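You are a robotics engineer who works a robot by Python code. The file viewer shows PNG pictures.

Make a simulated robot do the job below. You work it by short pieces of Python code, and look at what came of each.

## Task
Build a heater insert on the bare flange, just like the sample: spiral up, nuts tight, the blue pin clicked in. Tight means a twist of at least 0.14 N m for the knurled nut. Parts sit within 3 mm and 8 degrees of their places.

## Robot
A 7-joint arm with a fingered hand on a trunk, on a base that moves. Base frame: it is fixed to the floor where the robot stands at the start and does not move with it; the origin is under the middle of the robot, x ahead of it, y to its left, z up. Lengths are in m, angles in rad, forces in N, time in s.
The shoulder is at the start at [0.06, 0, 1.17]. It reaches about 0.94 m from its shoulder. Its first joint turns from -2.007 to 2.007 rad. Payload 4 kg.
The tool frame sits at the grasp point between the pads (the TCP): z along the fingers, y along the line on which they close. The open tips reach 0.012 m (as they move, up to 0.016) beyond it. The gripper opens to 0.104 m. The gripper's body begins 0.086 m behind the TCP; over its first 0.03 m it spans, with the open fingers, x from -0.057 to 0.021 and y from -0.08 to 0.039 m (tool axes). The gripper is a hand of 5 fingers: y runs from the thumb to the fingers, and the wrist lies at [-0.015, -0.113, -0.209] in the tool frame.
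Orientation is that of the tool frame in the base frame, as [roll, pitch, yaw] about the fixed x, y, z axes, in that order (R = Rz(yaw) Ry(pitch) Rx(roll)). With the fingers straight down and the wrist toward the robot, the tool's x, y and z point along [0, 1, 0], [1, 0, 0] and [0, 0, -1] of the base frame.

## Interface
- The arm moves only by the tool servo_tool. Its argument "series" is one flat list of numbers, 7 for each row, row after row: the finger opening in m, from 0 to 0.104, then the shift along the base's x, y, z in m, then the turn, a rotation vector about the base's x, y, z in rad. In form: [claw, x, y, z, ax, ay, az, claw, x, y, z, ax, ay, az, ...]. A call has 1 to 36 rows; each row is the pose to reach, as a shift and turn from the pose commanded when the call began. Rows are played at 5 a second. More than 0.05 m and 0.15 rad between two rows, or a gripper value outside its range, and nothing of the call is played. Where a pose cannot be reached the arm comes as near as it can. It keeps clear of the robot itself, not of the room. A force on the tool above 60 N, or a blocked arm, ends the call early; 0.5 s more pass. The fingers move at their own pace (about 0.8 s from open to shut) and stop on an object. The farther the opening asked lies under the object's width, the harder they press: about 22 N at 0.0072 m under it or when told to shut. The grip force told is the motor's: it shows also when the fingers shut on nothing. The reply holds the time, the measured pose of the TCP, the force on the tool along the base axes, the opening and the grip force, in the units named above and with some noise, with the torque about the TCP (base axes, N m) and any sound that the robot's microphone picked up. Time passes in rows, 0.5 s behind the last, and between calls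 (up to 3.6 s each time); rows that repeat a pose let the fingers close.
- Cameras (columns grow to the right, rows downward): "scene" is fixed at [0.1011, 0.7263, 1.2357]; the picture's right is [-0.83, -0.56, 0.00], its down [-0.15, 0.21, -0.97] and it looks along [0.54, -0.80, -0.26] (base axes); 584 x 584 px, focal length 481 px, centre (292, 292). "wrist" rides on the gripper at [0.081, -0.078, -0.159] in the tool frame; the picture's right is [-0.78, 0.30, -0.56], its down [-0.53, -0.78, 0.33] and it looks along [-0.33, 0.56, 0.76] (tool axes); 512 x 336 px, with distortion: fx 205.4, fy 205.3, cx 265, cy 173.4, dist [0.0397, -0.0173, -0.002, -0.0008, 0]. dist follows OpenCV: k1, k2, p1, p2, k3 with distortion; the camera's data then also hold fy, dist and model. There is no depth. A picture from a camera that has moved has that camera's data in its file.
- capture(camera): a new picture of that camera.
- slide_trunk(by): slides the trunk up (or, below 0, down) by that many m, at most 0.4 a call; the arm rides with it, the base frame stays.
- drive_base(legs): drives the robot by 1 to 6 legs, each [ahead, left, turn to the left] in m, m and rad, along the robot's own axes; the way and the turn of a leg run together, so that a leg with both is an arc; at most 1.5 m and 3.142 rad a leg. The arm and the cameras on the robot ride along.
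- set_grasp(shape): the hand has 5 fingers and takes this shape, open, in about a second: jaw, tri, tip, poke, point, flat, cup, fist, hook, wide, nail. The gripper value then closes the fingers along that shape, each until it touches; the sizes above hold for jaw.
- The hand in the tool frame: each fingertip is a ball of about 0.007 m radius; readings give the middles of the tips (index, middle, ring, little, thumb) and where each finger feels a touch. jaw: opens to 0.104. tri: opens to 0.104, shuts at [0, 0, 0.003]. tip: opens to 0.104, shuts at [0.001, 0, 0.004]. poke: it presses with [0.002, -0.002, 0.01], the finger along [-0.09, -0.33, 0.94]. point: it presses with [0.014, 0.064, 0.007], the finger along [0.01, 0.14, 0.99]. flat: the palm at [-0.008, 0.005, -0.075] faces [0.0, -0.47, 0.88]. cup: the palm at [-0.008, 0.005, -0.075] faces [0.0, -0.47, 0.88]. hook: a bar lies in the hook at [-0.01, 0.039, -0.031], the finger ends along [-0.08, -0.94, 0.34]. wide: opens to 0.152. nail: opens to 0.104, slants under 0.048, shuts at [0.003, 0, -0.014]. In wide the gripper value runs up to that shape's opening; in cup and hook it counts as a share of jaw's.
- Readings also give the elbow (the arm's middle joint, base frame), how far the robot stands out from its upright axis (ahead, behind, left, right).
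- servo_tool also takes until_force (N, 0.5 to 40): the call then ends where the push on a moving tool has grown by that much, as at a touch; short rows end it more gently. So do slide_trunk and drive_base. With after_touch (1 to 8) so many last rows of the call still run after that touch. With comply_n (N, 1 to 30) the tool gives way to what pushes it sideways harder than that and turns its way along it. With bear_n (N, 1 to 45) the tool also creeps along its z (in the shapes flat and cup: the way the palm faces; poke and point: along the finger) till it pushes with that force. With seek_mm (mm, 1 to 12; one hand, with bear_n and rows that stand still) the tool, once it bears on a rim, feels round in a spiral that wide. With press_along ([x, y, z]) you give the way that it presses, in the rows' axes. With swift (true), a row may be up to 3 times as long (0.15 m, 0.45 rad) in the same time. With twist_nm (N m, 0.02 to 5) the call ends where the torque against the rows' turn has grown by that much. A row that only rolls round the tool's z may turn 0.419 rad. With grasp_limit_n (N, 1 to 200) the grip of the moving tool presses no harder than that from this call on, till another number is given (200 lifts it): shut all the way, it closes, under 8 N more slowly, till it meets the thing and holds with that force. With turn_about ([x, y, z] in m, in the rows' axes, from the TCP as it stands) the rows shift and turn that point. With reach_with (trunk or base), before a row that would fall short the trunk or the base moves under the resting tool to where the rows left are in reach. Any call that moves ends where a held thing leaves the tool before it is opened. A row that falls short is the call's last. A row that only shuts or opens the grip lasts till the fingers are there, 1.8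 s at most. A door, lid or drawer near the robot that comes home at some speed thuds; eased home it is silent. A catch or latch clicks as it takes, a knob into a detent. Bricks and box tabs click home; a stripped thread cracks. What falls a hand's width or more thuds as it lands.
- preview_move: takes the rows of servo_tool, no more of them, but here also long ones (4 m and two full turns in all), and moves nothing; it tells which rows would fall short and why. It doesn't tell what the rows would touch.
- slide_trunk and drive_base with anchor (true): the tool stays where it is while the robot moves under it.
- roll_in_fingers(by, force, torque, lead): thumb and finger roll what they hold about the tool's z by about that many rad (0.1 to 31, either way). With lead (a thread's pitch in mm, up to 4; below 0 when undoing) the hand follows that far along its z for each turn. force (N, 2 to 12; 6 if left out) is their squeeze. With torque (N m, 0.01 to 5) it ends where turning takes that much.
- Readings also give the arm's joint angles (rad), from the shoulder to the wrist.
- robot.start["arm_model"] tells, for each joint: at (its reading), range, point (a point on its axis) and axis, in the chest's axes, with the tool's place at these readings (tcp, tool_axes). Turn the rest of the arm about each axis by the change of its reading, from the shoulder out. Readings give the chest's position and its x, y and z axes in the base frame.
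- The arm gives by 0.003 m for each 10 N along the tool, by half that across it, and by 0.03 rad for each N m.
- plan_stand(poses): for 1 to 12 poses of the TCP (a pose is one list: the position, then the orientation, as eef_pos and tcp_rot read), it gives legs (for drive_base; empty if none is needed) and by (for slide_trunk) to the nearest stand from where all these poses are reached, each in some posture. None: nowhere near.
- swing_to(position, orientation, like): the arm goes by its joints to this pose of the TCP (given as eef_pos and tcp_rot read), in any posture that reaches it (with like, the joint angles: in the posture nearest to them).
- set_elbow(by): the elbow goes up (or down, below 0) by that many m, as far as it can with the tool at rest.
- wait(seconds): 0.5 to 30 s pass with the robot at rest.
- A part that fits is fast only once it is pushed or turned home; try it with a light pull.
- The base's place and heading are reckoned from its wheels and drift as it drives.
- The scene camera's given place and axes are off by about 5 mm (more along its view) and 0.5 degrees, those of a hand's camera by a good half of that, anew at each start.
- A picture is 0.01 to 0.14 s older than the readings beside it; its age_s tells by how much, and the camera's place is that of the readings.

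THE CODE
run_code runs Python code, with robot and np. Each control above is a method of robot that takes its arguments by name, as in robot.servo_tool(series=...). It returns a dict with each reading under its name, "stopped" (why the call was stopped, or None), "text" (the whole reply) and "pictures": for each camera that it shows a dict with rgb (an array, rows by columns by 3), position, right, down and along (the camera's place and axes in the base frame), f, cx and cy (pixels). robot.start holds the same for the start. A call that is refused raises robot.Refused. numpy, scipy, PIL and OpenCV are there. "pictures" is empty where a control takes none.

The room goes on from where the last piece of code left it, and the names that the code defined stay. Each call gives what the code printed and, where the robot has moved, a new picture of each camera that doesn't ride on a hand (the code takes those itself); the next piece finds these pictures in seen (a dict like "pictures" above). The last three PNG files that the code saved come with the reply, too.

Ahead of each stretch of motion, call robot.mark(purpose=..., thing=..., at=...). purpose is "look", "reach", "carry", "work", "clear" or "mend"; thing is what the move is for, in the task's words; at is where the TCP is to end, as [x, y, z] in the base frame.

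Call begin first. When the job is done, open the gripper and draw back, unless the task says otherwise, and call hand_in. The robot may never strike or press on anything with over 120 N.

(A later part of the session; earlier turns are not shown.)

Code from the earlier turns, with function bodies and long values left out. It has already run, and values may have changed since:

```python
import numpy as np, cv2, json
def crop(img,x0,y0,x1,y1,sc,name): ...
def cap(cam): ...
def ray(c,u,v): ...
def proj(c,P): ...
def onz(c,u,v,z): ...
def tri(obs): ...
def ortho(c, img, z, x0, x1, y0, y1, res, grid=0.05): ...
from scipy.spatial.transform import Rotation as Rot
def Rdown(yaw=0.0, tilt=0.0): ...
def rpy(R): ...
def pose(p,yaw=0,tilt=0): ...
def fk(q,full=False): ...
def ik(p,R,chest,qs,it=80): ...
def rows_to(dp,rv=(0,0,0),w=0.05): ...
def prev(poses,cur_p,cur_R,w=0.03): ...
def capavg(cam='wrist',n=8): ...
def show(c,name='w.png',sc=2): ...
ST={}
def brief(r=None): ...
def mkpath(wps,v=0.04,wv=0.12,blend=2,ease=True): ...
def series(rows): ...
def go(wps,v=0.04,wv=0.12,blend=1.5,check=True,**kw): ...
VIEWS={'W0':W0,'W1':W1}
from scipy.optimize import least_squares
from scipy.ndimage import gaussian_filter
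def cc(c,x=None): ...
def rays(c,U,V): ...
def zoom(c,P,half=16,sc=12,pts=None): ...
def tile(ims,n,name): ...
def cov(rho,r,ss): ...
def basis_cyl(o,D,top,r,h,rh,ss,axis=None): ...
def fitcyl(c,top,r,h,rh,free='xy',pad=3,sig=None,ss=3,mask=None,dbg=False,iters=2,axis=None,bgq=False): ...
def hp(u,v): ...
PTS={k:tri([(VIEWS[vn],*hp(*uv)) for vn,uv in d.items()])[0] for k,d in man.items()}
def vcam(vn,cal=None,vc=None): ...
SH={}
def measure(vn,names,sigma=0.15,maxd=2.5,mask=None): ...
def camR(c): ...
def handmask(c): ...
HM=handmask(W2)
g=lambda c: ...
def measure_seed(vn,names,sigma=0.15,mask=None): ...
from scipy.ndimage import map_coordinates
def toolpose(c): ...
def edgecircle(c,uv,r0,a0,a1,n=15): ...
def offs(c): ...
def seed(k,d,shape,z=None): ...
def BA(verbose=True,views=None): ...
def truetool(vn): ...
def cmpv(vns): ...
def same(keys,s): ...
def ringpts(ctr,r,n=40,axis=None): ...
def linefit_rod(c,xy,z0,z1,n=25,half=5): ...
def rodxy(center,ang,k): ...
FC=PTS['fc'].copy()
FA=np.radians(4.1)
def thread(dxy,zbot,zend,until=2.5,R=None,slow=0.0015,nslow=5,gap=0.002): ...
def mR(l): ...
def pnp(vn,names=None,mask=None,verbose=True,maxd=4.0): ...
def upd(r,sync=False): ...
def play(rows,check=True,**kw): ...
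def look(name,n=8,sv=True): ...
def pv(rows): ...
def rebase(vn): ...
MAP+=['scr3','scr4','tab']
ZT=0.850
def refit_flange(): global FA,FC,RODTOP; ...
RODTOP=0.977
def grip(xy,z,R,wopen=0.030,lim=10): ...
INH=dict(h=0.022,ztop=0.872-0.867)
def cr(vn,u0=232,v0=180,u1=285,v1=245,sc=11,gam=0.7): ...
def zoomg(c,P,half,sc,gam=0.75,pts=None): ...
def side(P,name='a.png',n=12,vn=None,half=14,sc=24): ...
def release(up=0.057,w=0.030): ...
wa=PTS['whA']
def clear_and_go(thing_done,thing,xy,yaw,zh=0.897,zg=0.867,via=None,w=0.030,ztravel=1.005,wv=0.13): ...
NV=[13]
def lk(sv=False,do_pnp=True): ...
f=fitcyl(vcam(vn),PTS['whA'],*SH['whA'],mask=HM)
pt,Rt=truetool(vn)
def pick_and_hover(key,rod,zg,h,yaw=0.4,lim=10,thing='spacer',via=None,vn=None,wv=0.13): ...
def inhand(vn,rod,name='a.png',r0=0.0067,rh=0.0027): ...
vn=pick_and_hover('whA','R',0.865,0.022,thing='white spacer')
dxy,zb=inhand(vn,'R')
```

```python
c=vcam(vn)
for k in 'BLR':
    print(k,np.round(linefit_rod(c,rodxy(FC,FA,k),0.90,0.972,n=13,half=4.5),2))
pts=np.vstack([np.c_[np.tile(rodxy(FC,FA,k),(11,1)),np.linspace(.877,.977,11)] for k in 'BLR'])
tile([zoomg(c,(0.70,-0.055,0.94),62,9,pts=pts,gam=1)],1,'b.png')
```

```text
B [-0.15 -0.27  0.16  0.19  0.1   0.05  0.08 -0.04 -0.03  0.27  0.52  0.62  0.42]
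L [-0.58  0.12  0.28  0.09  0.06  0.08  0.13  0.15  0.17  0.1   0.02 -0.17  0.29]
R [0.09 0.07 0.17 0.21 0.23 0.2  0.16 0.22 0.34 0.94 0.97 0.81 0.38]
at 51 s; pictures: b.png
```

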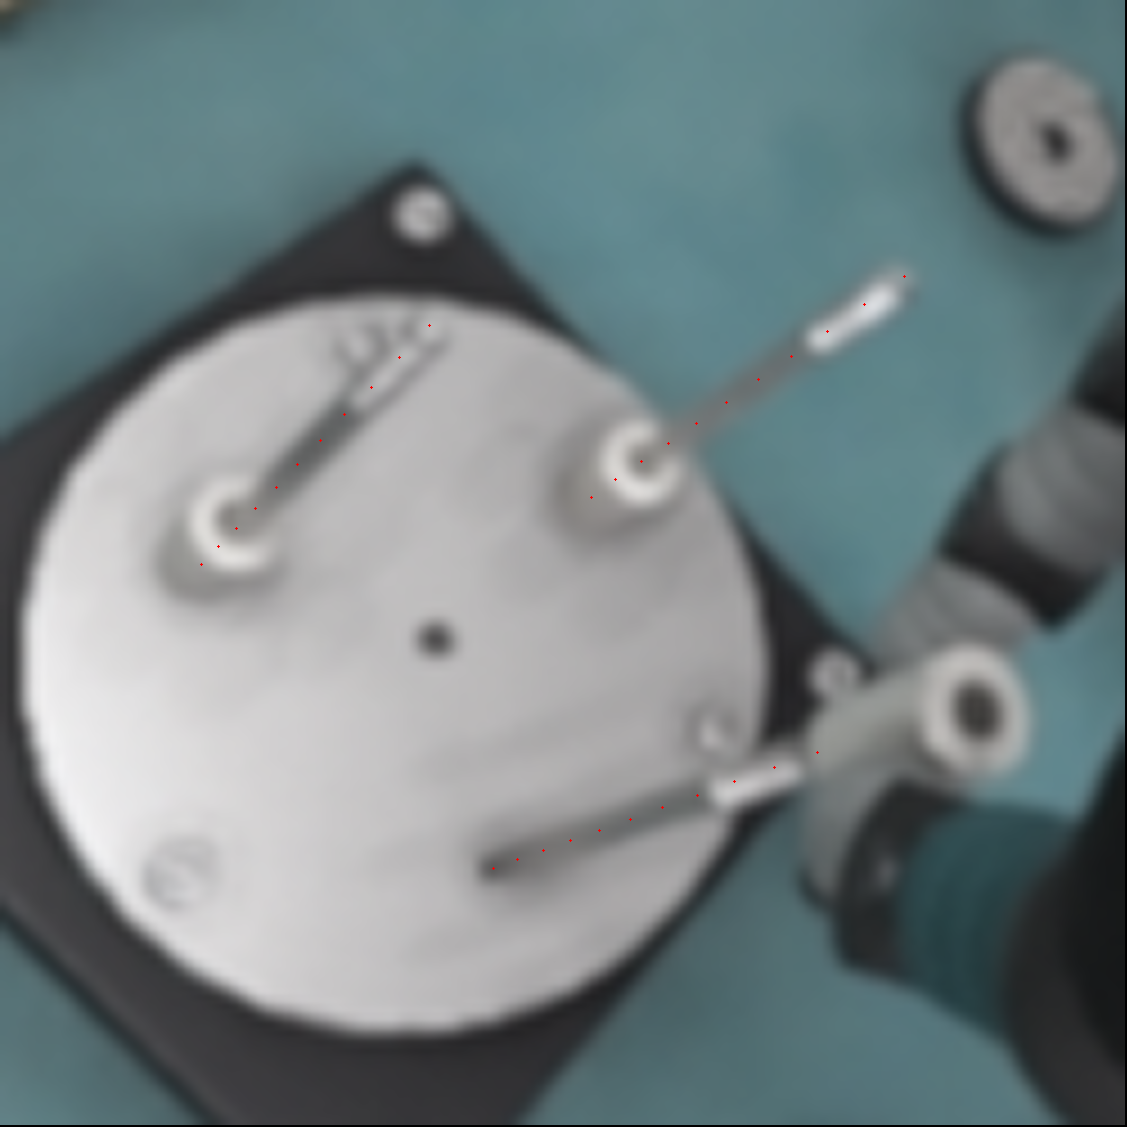

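```python
def thread(dxy,zb,zend_tcp=0.949,until=2.0,enter=0.009):
    p=ST['p'].copy();R=ST['R'];d=np.r_[dxy,0.]
    h=zb-(RODTOP+0.0015);n=max(2,int(np.ceil(h/0.005)));z=list(np.linspace(0,-h,n+1)[1:])
    k=int(round((enter+0.0015)/0.00175));z+=list(z[-1]-np.linspace(0,enter+0.0015,k+1)[1:])
    r=play([(p+d+[0,0,zz],R,0) for zz in z],until_force=until)
    if r['stopped']:
        ST['p']=np.r_[(p+d)[:2],ST['mp'][2]];print('STOPPED, underside at %.4f'%(zb+ST['mp'][2]-p[2]));return False
    return slide(zend_tcp)
def slide(zend_tcp=0.949):
    p=ST['p'].copy();R=ST['R'];n=int(np.ceil((p[2]-zend_tcp)/0.005))
    r=play([(np.r_[p[:2],zz],R,0) for zz in np.linspace(p[2],zend_tcp,n+1)[1:]],until_force=3.5,grasp_limit_n=4)
    if r['stopped']: ST['p']=np.r_[p[:2],ST['mp'][2]]
    return not r['stopped']
ok=thread(dxy+[-0.0001,-0.0001],zb);print(ok)
vn=lk(do_pnp=False);S=side(np.r_[rodxy(FC,FA,'R'),ST['p'][2]],vn=vn,half=30,sc=11)
```

```text
t 53.0 p [0.6926, -0.087, 0.9828] yaw 0.400 z [ 0.0011  0.0015 -1.    ] F [-0.3, 0.1, 1.0] T [0.01, -0.01, -0.03] w 0.0075 g 9.8 stop None ['touch: [[-0.0005, 0.0036, 0.0043], -, -, -, [0.0011, -0.008, 0.0032]]', "joints allow a turn about the tool's z of: [0.698, -2.967]"]
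   read-cmd [-0.3 -1.1  1.4] q [0.49, 0.6, 0.178, 1.845, 1.016, 0.391, -1.665] chest z 1.1684
t 54.5 p [0.692, -0.0855, 0.9695] yaw 0.400 z [ 0.0019 -0.0003 -1.    ] F [0.9, 0.1, -0.4] T [-0.03, -0.01, -0.01] w 0.0083 g 4.7 stop stopped in row 5: the force on the tool changed by as much as was asked; the commanded pose now lies on the row's line, as far along as the tool got ['touch: [[-0.0003, 0.0051, 0.0043], -, -, -, [0.001, -0.0076, 0.0032]]', "joints allow a turn about the tool's z of: [6.283, -2.967]", "stopped in row 5: the force on the tool changed by as much as was asked; the commanded pose now lies on the row's line, as far along as the tool got"]
   read-cmd [0. 0. 0.] q [0.518, 0.634, 0.213, 1.848, 1.044, 0.36, -1.714] chest z 1.1684
False
at 55 s; pictures: scene, a.png
```

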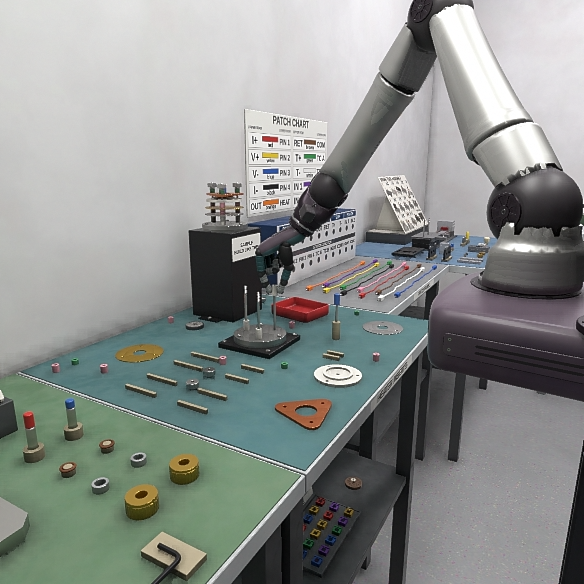

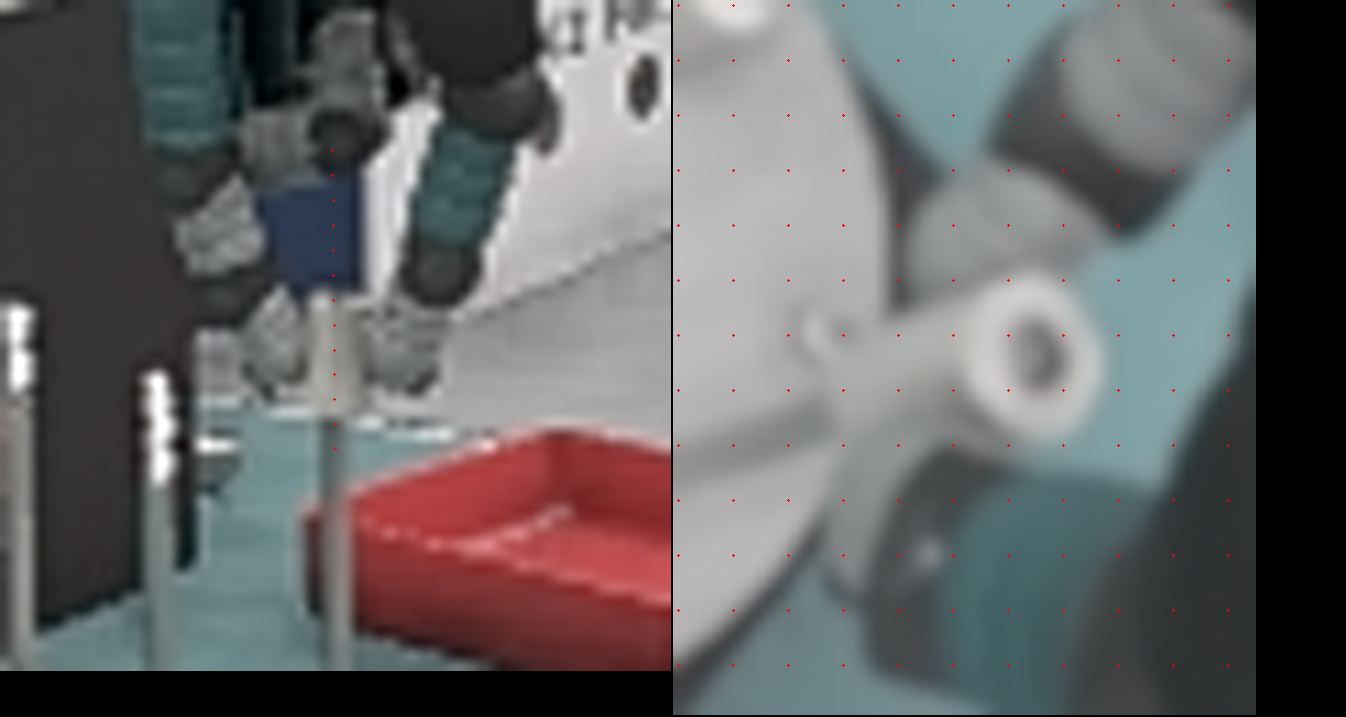

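```python
p=ST['p'].copy();R=ST['R'];d=np.array([0.0006,0.0001,0])
r=play([(p+d+[0,0,z],R,0) for z in (0,-0.0015,-0.0035,-0.007,-0.011,-0.016,-0.020)],until_force=3.5)
vn=lk(do_pnp=False);S=side(np.r_[rodxy(FC,FA,'R'),ST['p'][2]],vn=vn,half=30,sc=11)
```

```text
t 57.1 p [0.6937, -0.0861, 0.9493] yaw 0.400 z [ 0.0019 -0.0003 -1.    ] F [-0.4, -0.5, 0.8] T [-0.02, 0.01, -0.02] w 0.0096 g 4.0 stop None ['touch: [[0.0006, 0.0037, 0.0038], -, -, -, [0.0011, -0.0079, 0.0029]]', "joints allow a turn about the tool's z of: [6.283, -2.967]"]
   read-cmd [ 0.2 -0.3 -0.2] q [0.559, 0.689, 0.267, 1.847, 1.087, 0.309, -1.789] chest z 1.1684
at 57 s; pictures: scene, a.png
```

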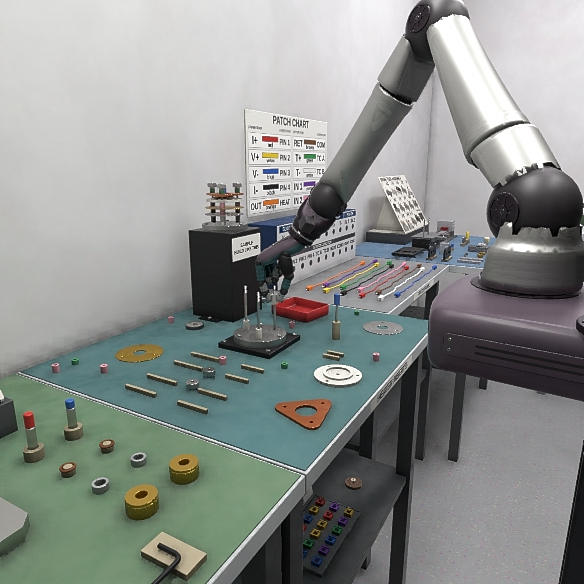

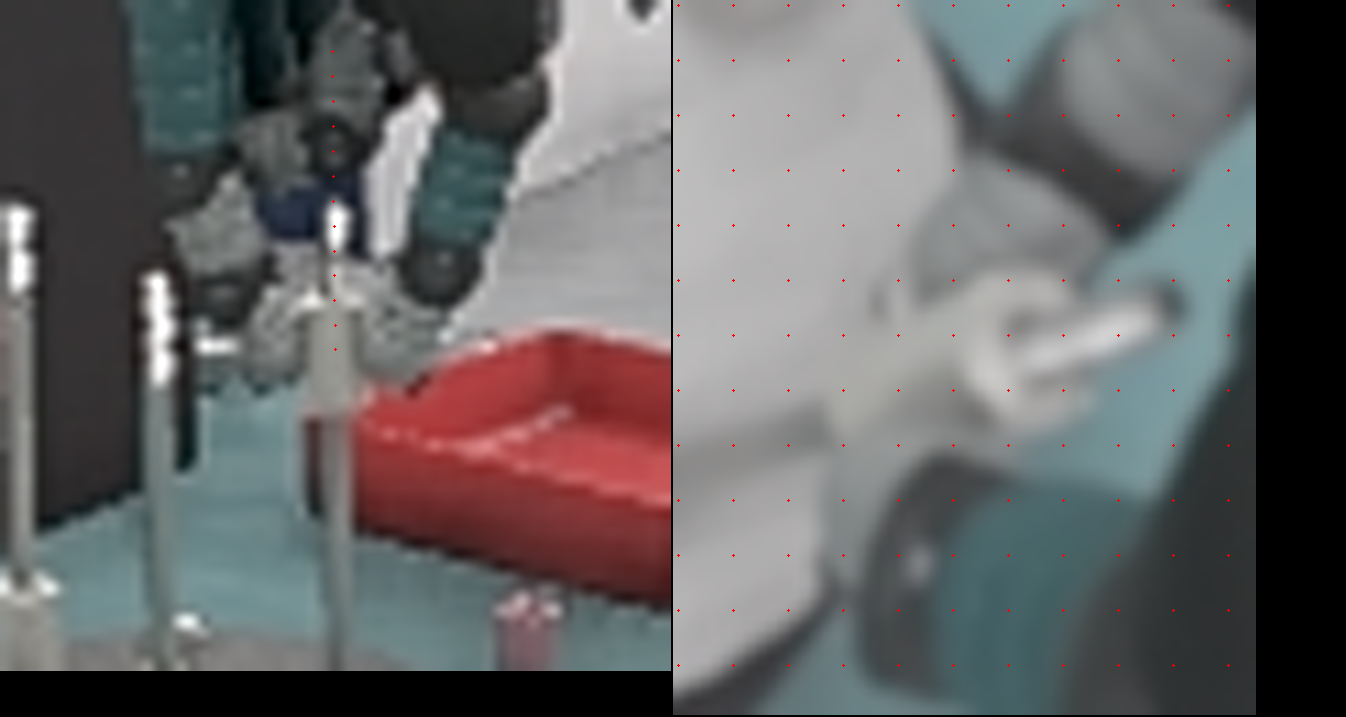

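```python
def holes_angle(c,ctr,a0,rad=0.036,rh=0.0027,mask=None):
    out=[]
    for k in range(3):
        a=a0+k*2*np.pi/3;P=ctr+rad*np.array([np.cos(a),np.sin(a),0]);uv=proj(c,P)[0]
        if not(4<uv[0]<508 and 4<uv[1]<332) or (mask is not None and not mask[int(uv[1]),int(uv[0])]): continue
        f=fitcyl(c,P,rh,0,0,pad=3,iters=3,mask=mask)
        if f is not None: d=f['top']-ctr;out.append((np.arctan2(d[1],d[0])-k*2*np.pi/3+np.pi)%(2*np.pi)-np.pi);print('   hole',k,f['top'],'r %.4f'%np.linalg.norm(d[:2]),'a %.1f'%np.degrees(out[-1]),'rms %.1f'%f['rms'])
    return out
a=holes_angle(vcam('W1'),PTS['steel'],np.radians(56))
AST=np.median(a);psi=AST-np.radians(30);print(np.degrees(psi))
xy=PTS['steel'][:2]+0.0303*np.array([np.cos(psi),np.sin(psi)])
p=ST['p'].copy();R=ST['R']
robot.mark(purpose='clear',thing='white spacer',at=[float(p[0]),float(p[1]),1.0])
play([(p+[0,0,0.0015],R,0.026),(p+[0,0,0.008],R,0.03)])
robot.mark(purpose='reach',thing='steel disc',at=[float(xy[0]),float(xy[1]),0.855])
go([(np.r_[p[:2],1.005],R,0.03,0.028),((0.59,-0.25,1.005),Rdown(psi),0.08),(np.r_[xy,0.95],Rdown(psi),0.104)])
upd(robot.set_grasp(shape='nail'));ST['w']=0.104;brief();print(ST['r']['fingertips'])
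go([(np.r_[xy,0.885],Rdown(psi),0.046,0.025),(np.r_[xy,0.885],None,None)]);print(ST['r']['fingertips'])
vn=lk(True)
```

```text
hole 0 [ 0.5493 -0.2703  0.8524] r 0.0363 a 53.5 rms 3.4
   hole 1 [ 0.4922 -0.2957  0.8524] r 0.0357 a 53.8 rms 3.2
   hole 2 [ 0.5424 -0.3321  0.8524] r 0.0358 a 54.3 rms 2.7
23.835528960560325
t 58.1 p [0.6934, -0.087, 0.9577] yaw 0.400 z [ 0.0019 -0.0003 -1.    ] F [0.6, 0.3, 0.2] T [0.02, -0.02, -0.02] w 0.0272 g 0.1 stop None ["joints allow a turn about the tool's z of: [6.283, -2.967]"]
   read-cmd [-0.1 -1.2  0.2] q [0.543, 0.667, 0.248, 1.847, 1.066, 0.328, -1.756] chest z 1.1684
t 61.4 p [0.5558, -0.2867, 0.9494] yaw 0.417 z [ 0.0015  0.0006 -1.    ] F [0.8, 0.0, 0.5] T [-0.01, -0.02, 0.01] w 0.0991 g 0.0 stop None ["joints allow a turn about the tool's z of: [0.698, -2.618]"]
   read-cmd [ 0.4  0.6 -0.6] q [0.981, 0.691, 0.072, 1.812, 0.965, 0.731, -2.117] chest z 1.1686
t 62.3 p [0.5558, -0.2867, 0.9495] yaw 0.417 z [ 0.0015  0.0006 -1.    ] F [0.6, -0.2, -0.6] T [-0.01, -0.01, -0.01] w 0.0991 g 0.0 stop None []
[[0.0004, 0.0581, 0.0018], [-0.0093, -0.0042, -0.0468], [-0.0249, -0.0081, -0.055], [-0.0361, -0.0079, -0.0615], [-0.0012, -0.0593, 0.0019]]
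t 63.8 p [0.5559, -0.2872, 0.8852] yaw 0.417 z [-0.0012  0.0017 -1.    ] F [0.1, -0.2, 0.0] T [0.0, -0.01, -0.02] w 0.0539 g 0.9 stop None ["joints allow a turn about the tool's z of: [0.349, -2.618]"]
   read-cmd [0.5 0.1 0.2] q [1.026, 0.855, 0.129, 1.784, 1.037, 0.63, -2.26] chest z 1.1686
[[0.0005, 0.0309, -0.01], [-0.0085, -0.0039, -0.0476], [-0.025, -0.0078, -0.056], [-0.0361, -0.0079, -0.0615], [0.0003, -0.0321, -0.0107]]
W19 n 6 med 0.25 bad [] true [ 0.5555 -0.2872  0.8841] -read [-0.4 -0.  -1.1] -cmd [ 0.1  0.  -0.9] [-0.1 -2.8 -0.7]
at 64 s; pictures: scene, w.png
```

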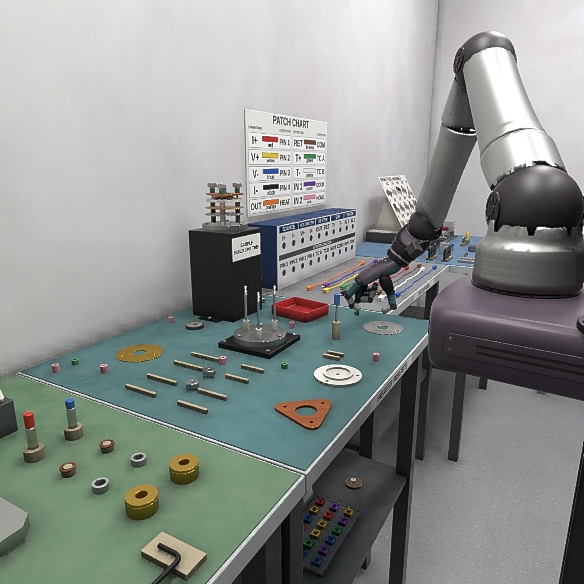

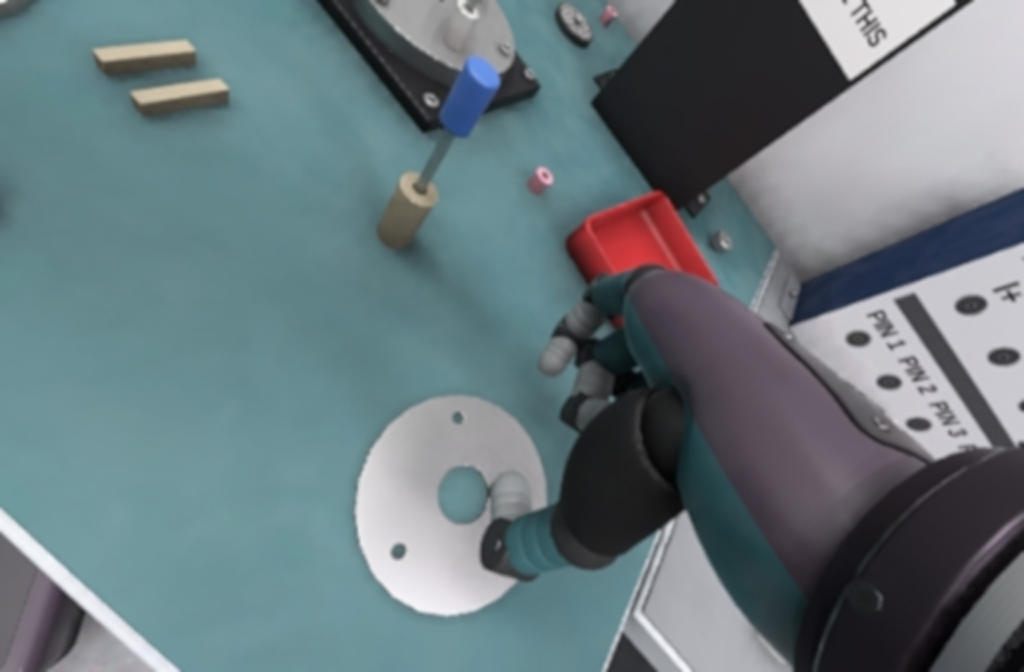

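```python
c=vcam(vn);m=np.ones((336,512),np.uint8);cv2.fillPoly(m,[np.array([(238,232),(268,232),(275,250),(275,165),(300,130),(512,130),(512,336),(300,336),(270,295),(236,290),(236,255)],np.int32)],0);NM=m>0
f=fitcyl(c,PTS['steel'],0.048,0,0.0125,free='xyrH',mask=NM);print(f['top'],f['r'],f['H'],f['rms'],PTS['steel'])
a=holes_angle(c,f['top'],AST,mask=NM)
pt,Rt=truetool(vn);print('centre in tool',Rt.T@(f['top']-pt))
S=capavg('scene',8)
tile([zoomg(c,pt+[0,0,-0.01],60,6,pts=np.vstack([ringpts(f['top'],f['r'],80),ringpts(f['top'],f['H']),pt+np.array(c['tips'])[[0,4]]@Rt.T])),zoomg(cc(S),pt+[0,0,0.01],35,10)],2,'a.png')
```

```text
[ 0.5273 -0.2995  0.8524] 0.04719454803902981 0.01367693877365612 25.150512775581465 [ 0.5277 -0.2995  0.8524]
   hole 0 [ 0.5488 -0.2702  0.8524] r 0.0363 a 53.8 rms 3.7
   hole 1 [ 0.4922 -0.296   0.8524] r 0.0353 a 54.3 rms 8.3
centre in tool [ 0.0002 -0.0308  0.0316]
at 64 s; pictures: a.png
```

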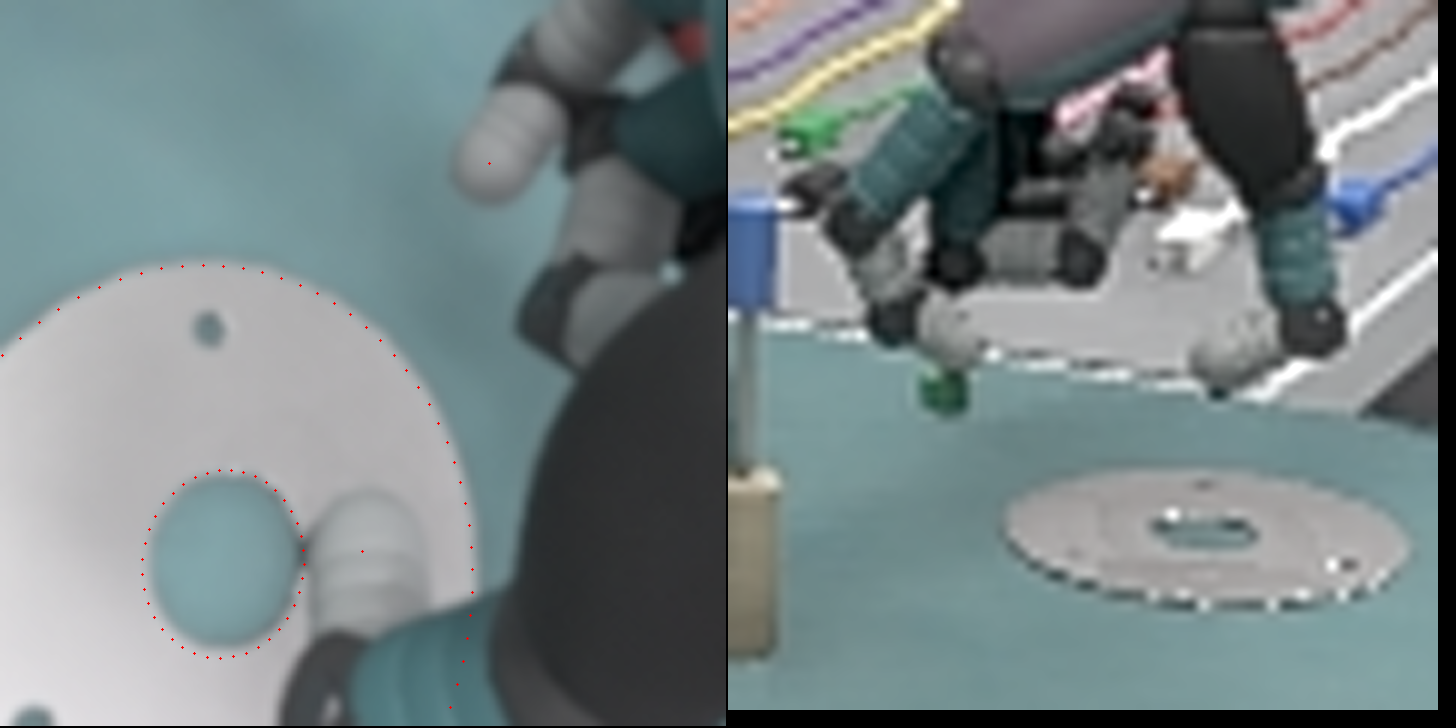

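```python
p=ST['p'].copy();R=ST['R']
go([(np.r_[p[:2],0.856],R,0.046,0.012)],blend=1)
p=ST['p'].copy()
r=play([(p+[0,0,-0.0015*k],R,0.046) for k in range(1,10)],until_force=3);ST['p'][:2]=p[:2]
print(r['fingertips'])
vn=lk(do_pnp=False);S=capavg('scene',6);c=vcam(vn)
tile([zoomg(c,ST['p']+[0,0,0.0],60,6),zoomg(cc(S),ST['p']+[0,0,0.02],35,10)],2,'a.png')
```

```text
t 65.3 p [0.5547, -0.2872, 0.8556] yaw 0.417 z [-0.0012  0.0017 -1.    ] F [0.0, 0.7, 0.7] T [0.01, 0.01, -0.02] w 0.0449 g 0.0 stop None ["joints allow a turn about the tool's z of: [0.349, -2.618]"]
   read-cmd [-0.7  0.1 -0.4] q [1.033, 0.93, 0.134, 1.763, 1.086, 0.6, -2.337] chest z 1.169
t 67.8 p [0.5557, -0.2859, 0.8445] yaw 0.414 z [-0.0029 -0.0024 -1.    ] F [-1.3, 0.1, 0.1] T [-0.01, 0.0, 0.03] w 0.0467 g 0.0 stop stopped in row 9: the force on the tool changed by as much as was asked; the commanded pose now lies on the row's line, as far along as the tool got ['touch: [-, -, -, -, [-0.0031, -0.0258, -0.0059]]', "joints allow a turn about the tool's z of: [0.349, -2.618]", "stopped in row 9: the force on the tool changed by as much as was asked; the commanded pose now lies on the row's line, as far along as the tool got"]
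   read-cmd [0. 0. 0.] q [1.04, 0.963, 0.148, 1.752, 1.096, 0.581, -2.361] chest z 1.169
[[0.0009, 0.0297, -0.0148], [-0.0091, -0.0043, -0.0464], [-0.0255, -0.0066, -0.055], [-0.0361, -0.0079, -0.0615], [0.0008, -0.0304, -0.0148]]
at 68 s; pictures: scene, a.png
```

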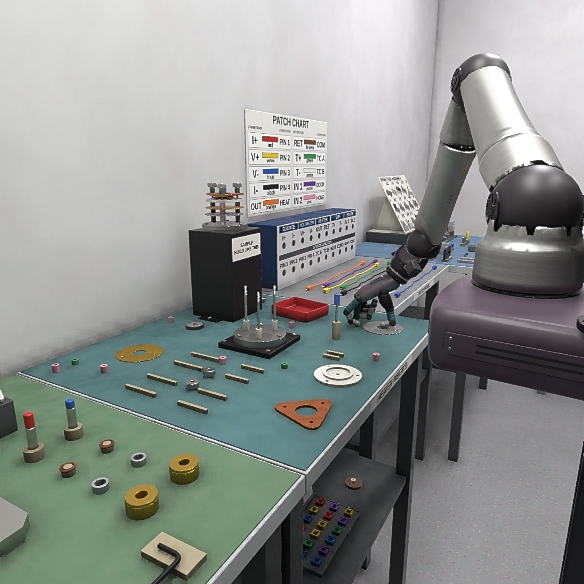

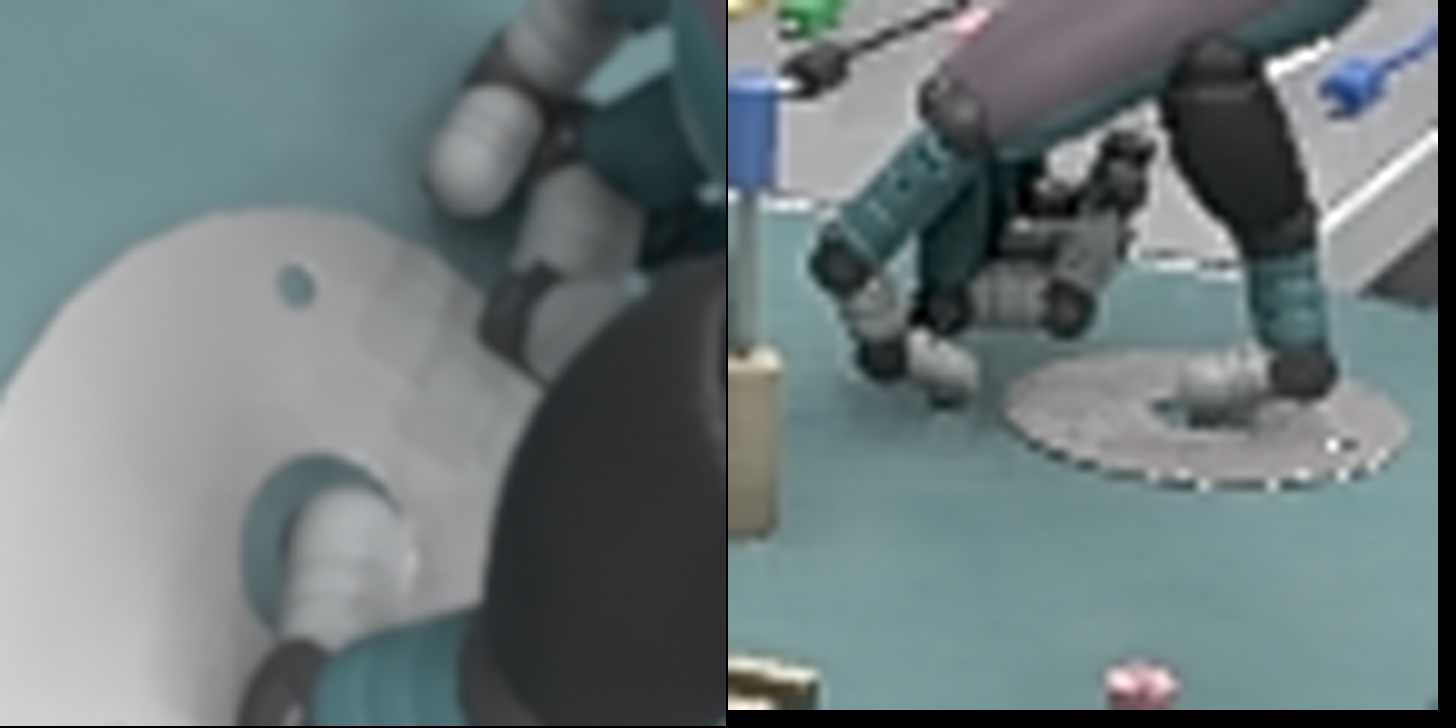

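```python
p=ST['p'].copy();R=ST['R']
r=play([(p,R,0.0)]*3,grasp_limit_n=6,bear_n=3);ST['p'][:2]=p[:2]
print(r['fingertips'])
vn=lk(do_pnp=False);S=capavg('scene',6);c=vcam(vn)
tile([zoomg(c,ST['p']+[0,0,0.0],60,6),zoomg(cc(S),ST['p']+[0,0,0.02],35,10)],2,'a.png')
```

```text
t 69.9 p [0.5553, -0.2862, 0.8447] yaw 0.416 z [-0.0011 -0.0016 -1.    ] F [-0.4, 0.9, 3.5] T [0.02, 0.01, 0.05] w 0.0285 g 6.2 stop None ['mean force: [-0.56, 0.01, 4.5]', 'touch: [[0.0013, 0.0172, -0.0066], -, -, -, [0.0046, -0.0198, -0.0071]]', "joints allow a turn about the tool's z of: [0.349, -2.618]"]
   read-cmd [0. 0. 0.] q [1.042, 0.963, 0.148, 1.752, 1.094, 0.583, -2.361] chest z 1.169
[[0.0013, 0.0212, -0.0131], [-0.0088, -0.0031, -0.0562], [-0.0247, -0.0059, -0.0642], [-0.036, -0.0061, -0.0688], [0.0025, -0.0241, -0.0137]]
at 70 s; pictures: scene, a.png
```

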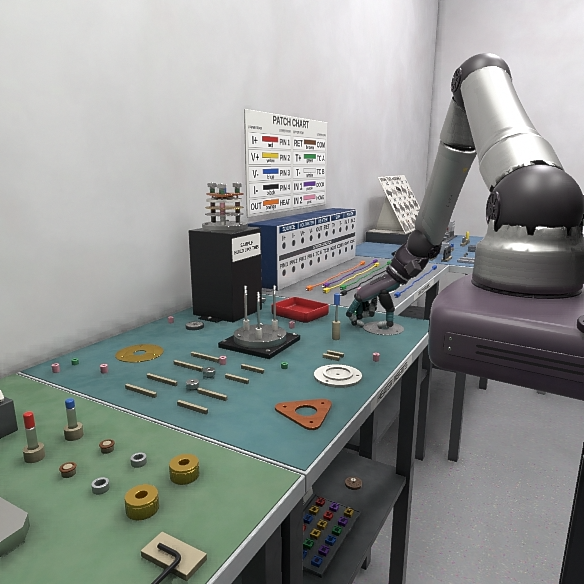

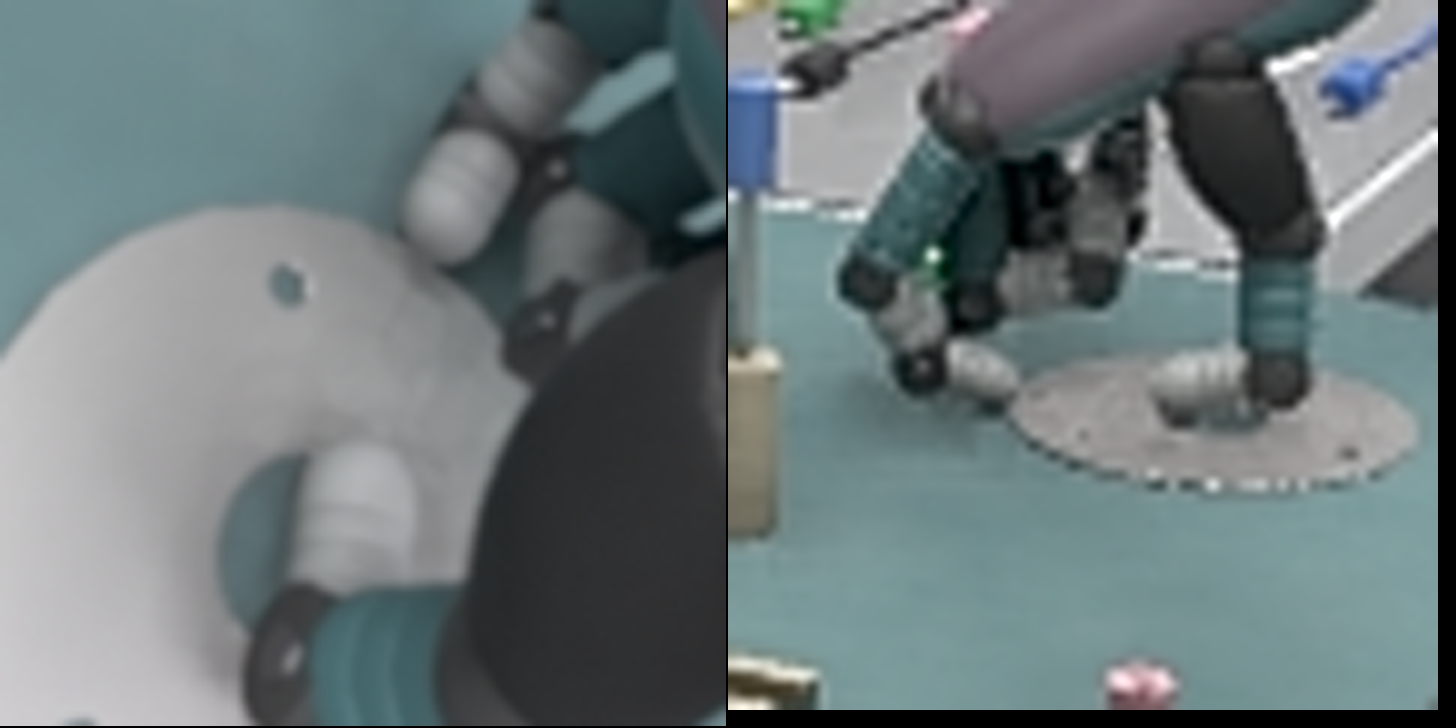

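```python
MAP.remove('steel')
robot.mark(purpose='carry',thing='steel disc',at=[0.734,-0.067,0.905])
p=ST['p'].copy();R=ST['R']
r=play([(p+[0,0,z],R,0.0) for z in (0.003,0.009,0.017,0.025,0.033)]);print(r['fingertips'])
vn=lk(do_pnp=False);S=capavg('scene',6);c=vcam(vn)
tile([zoomg(c,ST['p']+ST['R']@[0.01,-0.025,0.0],70,5),zoomg(cc(S),ST['p']+[0,0,0.0],35,10)],2,'a.png')
```

```text
t 71.5 p [0.5547, -0.2862, 0.8756] yaw 0.414 z [-0.0011 -0.0016 -1.    ] F [0.2, 0.1, -1.2] T [-0.03, -0.04, 0.05] w 0.0285 g 6.0 stop None ['touch: [[0.0002, 0.0169, -0.0078], -, -, -, [0.0027, -0.019, -0.007]]', "joints allow a turn about the tool's z of: [0.349, -2.618]"]
   read-cmd [-0.7  1.1 -2.1] q [1.028, 0.878, 0.129, 1.78, 1.058, 0.621, -2.29] chest z 1.169
[[0.0013, 0.0212, -0.0131], [-0.0088, -0.0031, -0.0562], [-0.0248, -0.0057, -0.0638], [-0.037, -0.0063, -0.0694], [0.0025, -0.0241, -0.0137]]
at 71 s; pictures: scene, a.png
```

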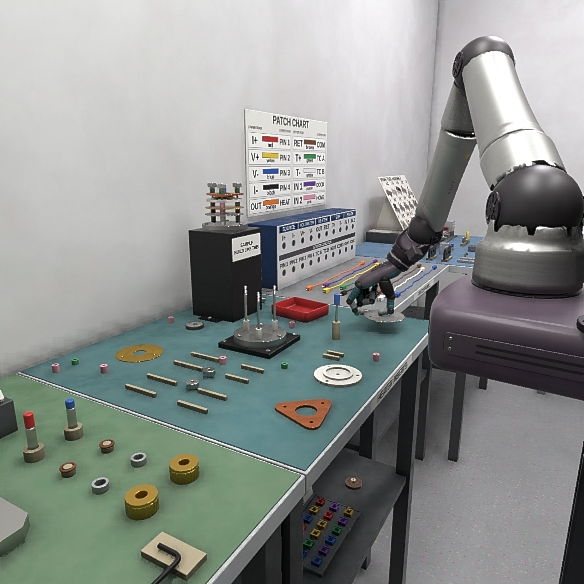

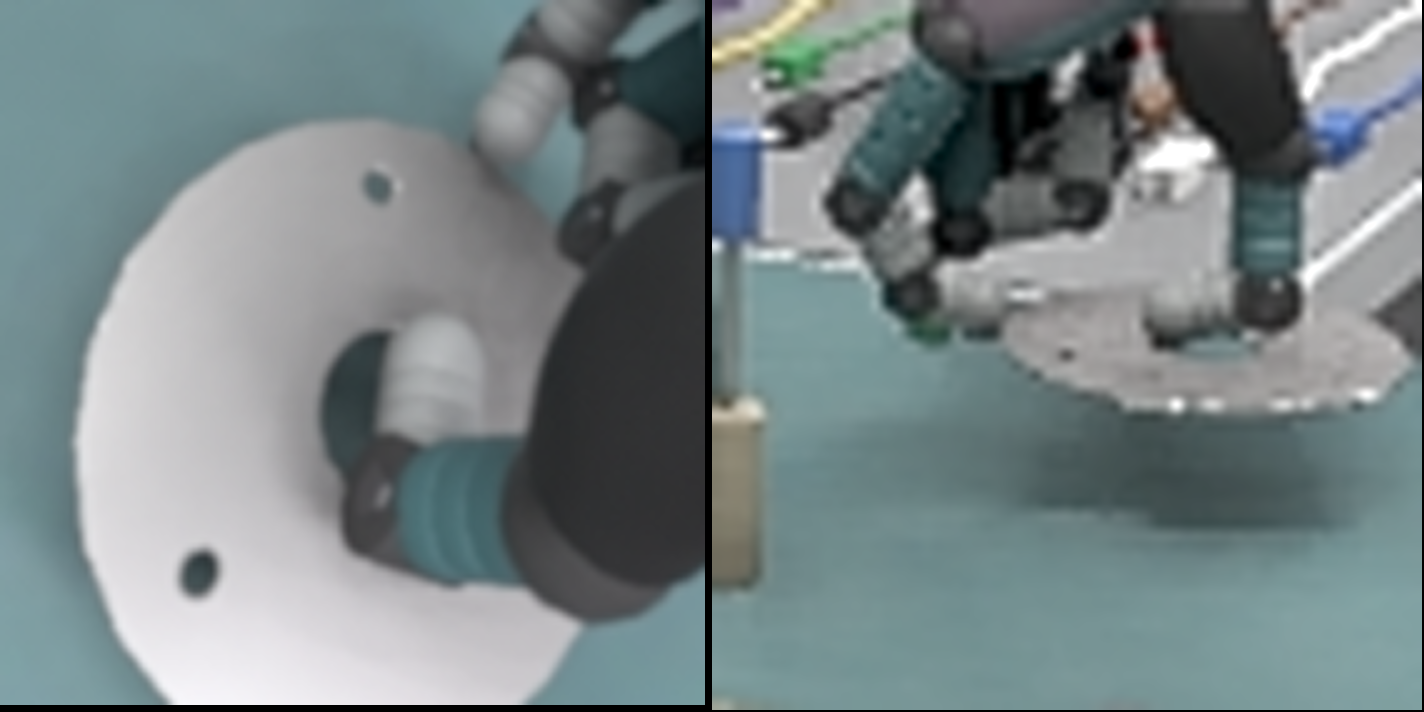

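```python
def edge_search(c,uv,nn,half,mask=None,sm=0.0):
    """strongest colour step along each normal; returns offset and strength"""
    t=np.arange(-half,half+1e-6,0.25);q=uv[:,None,:]+t[None,:,None]*nn[:,None,:]
    I=c['f32'];H_,W_=I.shape[:2]
    if 'spl' not in c:
        from scipy.ndimage import spline_filter
        c['spl']=[spline_filter(I[...,k].astype(float),order=3) for k in range(3)]
    v=np.stack([map_coordinates(c['spl'][k],[q[...,1],q[...,0]],order=3,prefilter=False,mode='nearest') for k in range(3)],-1)
    g_=np.linalg.norm(np.gradient(v,axis=1),axis=-1)*4;g_=gaussian_filter(g_,(0,1.0))
    k=np.argmax(g_[:,1:-1]*np.exp(-0.5*(t[1:-1]/(1.2*half))**2),1)+1;i=np.arange(len(uv))
    a,b,d=g_[i,k-1],g_[i,k],g_[i,k+1];off=t[k]+0.25*np.clip(0.5*(a-d)/(a-2*b+d-1e-9),-1,1)
    ok=(uv[:,0]>half)&(uv[:,1]>half)&(uv[:,0]<W_-1-half)&(uv[:,1]<H_-1-half)&(b>=a)&(b>=d)
    if mask is not None: ok&=mask[np.clip(uv[:,1].round().astype(int),0,H_-1),np.clip(uv[:,0].round().astype(int),0,W_-1)]
    return off,b,ok
def circ(r,z=0,cx=0,cy=0,n=90,thick=0,inner=False):
    a=np.linspace(0,2*np.pi,n,endpoint=False);N=np.c_[np.cos(a),np.sin(a),0*a]
    return dict(P=N*r+[cx,cy,z],N=-N if inner else N,thick=thick)
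def fitbody(cams,curves,p,R,holes=(),prior=None,halves=(4,2.5,1.5,1.5),gmin=6,vis=None):
    """cams: list of (camera, mask, weight); curves in the body frame; holes: (camera index, body point, pixel)"""
    p=np.array(p,float);R=R.copy()
    for half in halves:
        data=[]
        for ci,(c,mask,wt) in enumerate(cams):
            for cu in curves:
                if cu.get('only') is not None and cu['only']!=ci: continue
                Pw=cu['P']@R.T+p;Nw=cu['N']@R.T;v=c['position']-Pw;v/=np.linalg.norm(v,axis=1)[:,None]
                Pb=cu['P']-np.where((Nw*v).sum(1)>0,cu['thick'],0)[:,None]*[0,0,1.]
                Pw=Pb@R.T+p;uv=proj(c,Pw);T=np.cross(R[:,2],Nw);tt=proj(c,Pw+1e-4*T)-uv;tt/=np.linalg.norm(tt,axis=1)[:,None];nn=np.c_[-tt[:,1],tt[:,0]]
                off,st,ok=edge_search(c,uv,nn,half if c.get('dist') is not None else max(1.25,half*0.6),mask);ok&=st>gmin
                if cu.get('far'): ok&=(Nw*v).sum(1)<0.05
                data.append((c,Pb[ok],(uv+off[:,None]*nn)[ok],nn[ok],wt*cu.get('w',1)))
        def F(x):
            Rn=Rot.from_rotvec(x[3:]).as_matrix()@R;res=[((proj(c,Pb@Rn.T+p+x[:3])-U)*nn).sum(1)*wt/0.25 for c,Pb,U,nn,wt in data if len(Pb)]
            for ci,b,uv in holes: res.append((proj(cams[ci][0],Rn@b+p+x[:3])[0]-uv)/0.07)
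            if prior: res.append(prior(p+x[:3],Rn))
            return np.concatenate(res)
        s=least_squares(F,np.zeros(6),x_scale=1e-3,loss='cauchy',f_scale=1.5*half/1.5)
        p=p+s.x[:3];R=Rot.from_rotvec(s.x[3:]).as_matrix()@R
    sd=np.sqrt(np.diag(np.linalg.pinv(s.jac.T@s.jac)))
    res=[((proj(c,Pb@R.T+p)-U)*nn).sum(1) if len(Pb) else np.zeros(0) for c,Pb,U,nn,wt in data]
    return p,R,dict(sd=sd,res=res,data=data)
def drawfit(c,info,p,R,ctr,half,sc):
    o=zoomg(c,ctr,half,sc,gam=0.9);uv=proj(c,ctr)[0];u0=int(round(uv[0]))-half;v0=int(round(uv[1]))-half
    for (c2,Pb,U,nn,wt),r_ in zip(info['data'],info['res']):
        if c2 is not c or not len(Pb): continue
        for q,e_ in zip(proj(c,Pb@R.T+p),r_): cv2.circle(o,(int((q[0]-u0+.5)*sc),int((q[1]-v0+.5)*sc)),1,(0,255,0) if abs(e_)<0.4 else (255,0,0),-1)
    return o
def blob(c,P,rh=0.0027):
    f=fitcyl(c,P,rh,0,0,pad=3,iters=3);return f['uv'],f['rms']
def polymask(pts):
    m=np.ones((336,512),np.uint8);cv2.fillPoly(m,[np.array(pts,np.int32)],0);return m>0
NM=polymask([(512,130),(300,130),(275,165),(268,183),(275,200),(285,200),(283,232),(272,222),(258,218),(252,228),(251,246),(243,252),(243,274),(270,280),(300,285),(320,280),(345,262),(380,336),(512,336)])
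HB=[np.array([0.036*np.cos(a),0.036*np.sin(a),0]) for a in (0,2*np.pi/3,-2*np.pi/3)]
DISC=[circ(0.0475,thick=0.0015,n=120),circ(0.0130,thick=0.0015,n=30,inner=True)]
ims=[]
for vn in ('W19','W21','W22'):
    c=vcam(vn);pt,Rt=truetool(vn);p0=pt+Rt@[0.002,-0.031,0.0316 if vn=='W19' else -0.0075];R0=Rot.from_euler('z',AST-(0 if vn=='W19' else 0.08)).as_matrix()
    hs=[(0,HB[k],blob(c,p0+R0@HB[k])[0]) for k in (0,1)]
    p_,R_,info=fitbody([(c,NM if vn!='W19' else polymask([(238,232),(268,232),(275,250),(275,165),(300,130),(512,130),(512,336),(300,336),(270,295),(236,290),(236,255)]),1)],DISC,p0,R0,holes=hs,halves=(6,4,2.5,1.5,1.5))
    print(vn,p_,'normal',R_[:,2],'ang %.2f'%np.degrees(np.arctan2(R_[1,0],R_[0,0])),'tool',(Rt.T@(p_-pt)*1e3).round(1),'sd',(info['sd']*1e3).round(2),[(len(r_),round(float(np.median(r_)),2),round(float(np.std(r_)),2)) for r_ in info['res']],[(proj(c,R_@b+p_)[0]-uv).round(2) for _,b,uv in hs])
    ims.append(drawfit(c,info,p_,R_,p_,75,4))
tile(ims,3,'a.png')
```

```text
W19 [ 0.5282 -0.2996  0.8518] normal [-0.0057  0.0055  1.    ] ang 54.60 tool [ -0.3 -30.1  32.2] sd [0.05 0.05 0.15 3.58 3.45 1.77] [(87, 0.01, 0.2), (16, 0.19, 0.16)] [array([0.03, 0.02]), array([ 0.14, -0.01])]
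W21 [ 0.5259 -0.2981  0.8531] normal [ 0.009  -0.0005  1.    ] ang 52.08 tool [  1.9 -31.6  -8.4] sd [0.05 0.05 0.13 2.94 4.82 1.62] [(77, 0.02, 0.24), (9, 0.31, 0.31)] [array([ 0.02, -0.13]), array([0.69, 0.  ])]
W22 [ 0.525  -0.2977  0.8845] normal [-0.0074 -0.0052  1.    ] ang 51.16 tool [  2.2 -31.5  -8. ] sd [0.05 0.06 0.13 3.31 4.18 2.13] [(72, -0.02, 0.2), (11, -0.04, 0.18)] [array([ 0.66, -0.32]), array([ 0.22, -0.01])]
at 71 s; pictures: a.png
```

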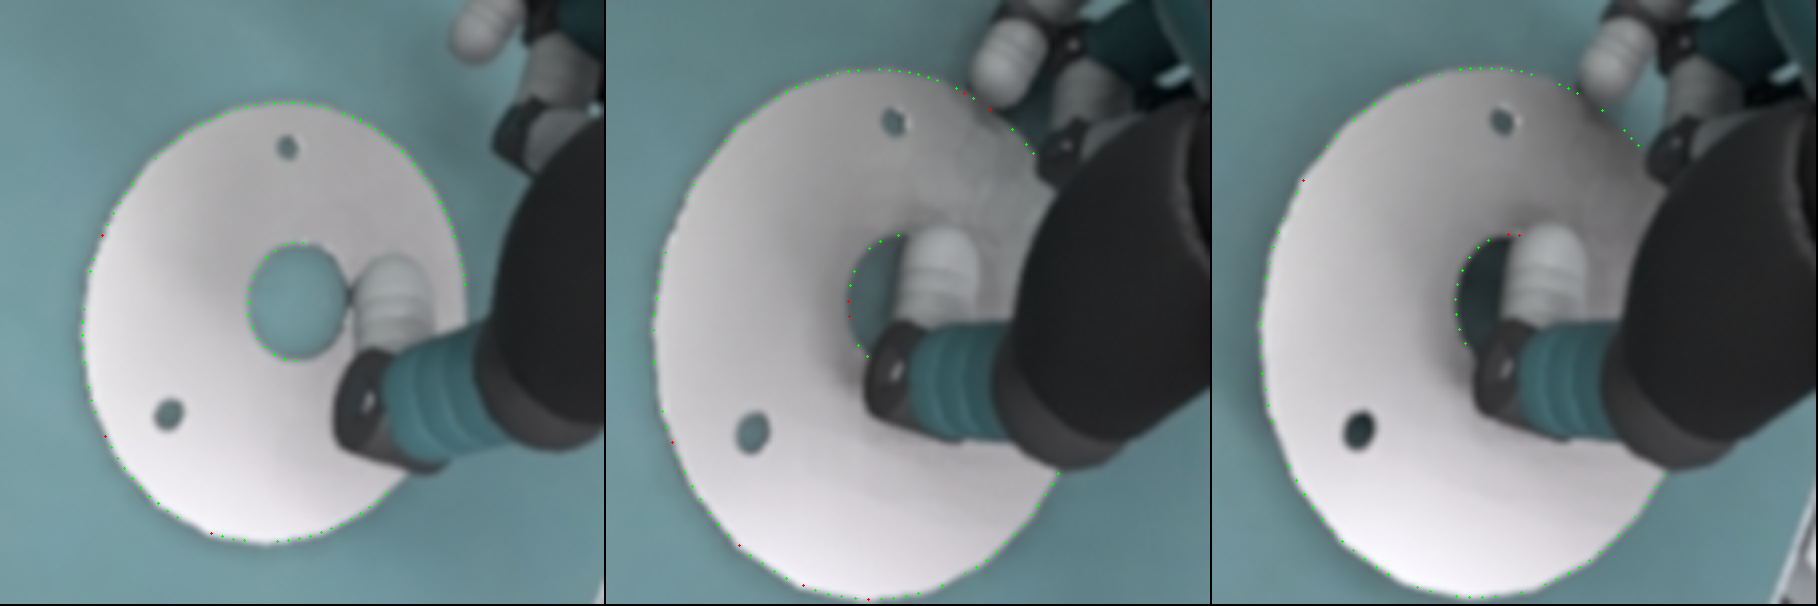

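```python
def body_target(pb,Rb,pt,Rt,ctr,ang,level=True):
    """tool pose that brings a held body (pb,Rb) to centre ctr with heading ang, level"""
    Rg=Rot.from_euler('z',ang).as_matrix();D=Rg@Rb.T
    if not level: D=Rot.from_euler('z',ang-np.arctan2(Rb[1,0],Rb[0,0])).as_matrix()
    return np.array(ctr)+D@(pt-pb),D@Rt,D
pt,Rt=truetool('W22');BODY=dict(p=Rt.T@(p_-pt),R=Rt.T@R_)
tp_,tR_,D=body_target(p_,R_,pt,Rt,np.r_[FC[:2],RODTOP+0.010],FA,level=False);tR_=D@ST['R'];print(tp_,np.degrees(np.arctan2(tR_[1,1],tR_[0,1])))
p=ST['p'].copy()
go([(p+[0,0,0.04],None,None,0.025),(p+[0.015,0.02,0.115],None,None,0.03),(tp_+[-0.02,-0.025,0.012],tR_,None,0.035),(tp_,tR_,None,0.012),(tp_,tR_,None)],wv=0.1,blend=2)
vn=lk(True);print(ST['r']['fingertips'])
```

```text
[ 0.7351 -0.0687  0.979 ] -23.06678739163509
t 76.4 p [0.7351, -0.068, 0.9766] yaw -0.401 z [-0.0037  0.0005 -1.    ] F [-1.1, 0.7, -1.2] T [-0.03, -0.04, 0.01] w 0.0284 g 5.7 stop None ['touch: [[0.0001, 0.0164, -0.0073], -, -, -, [0.0037, -0.0192, -0.0071]]', "joints allow a turn about the tool's z of: [2.967, -3.491]"]
   read-cmd [-0.   0.7 -2.4] q [-0.405, 0.723, -0.644, 1.824, 1.11, 0.178, -0.628] chest z 1.1696
W23 n 7 med 0.10 bad [] true [ 0.7349 -0.0684  0.9761] -read [-0.2 -0.4 -0.5] -cmd [-0.2  0.3 -2.9] [0.3 0.8 0.7]
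[[0.0013, 0.0212, -0.0131], [-0.0088, -0.0016, -0.0591], [-0.0248, -0.0042, -0.0653], [-0.0368, -0.0062, -0.0711], [0.0003, -0.0237, -0.0144]]
at 76 s; pictures: scene, w.png
```

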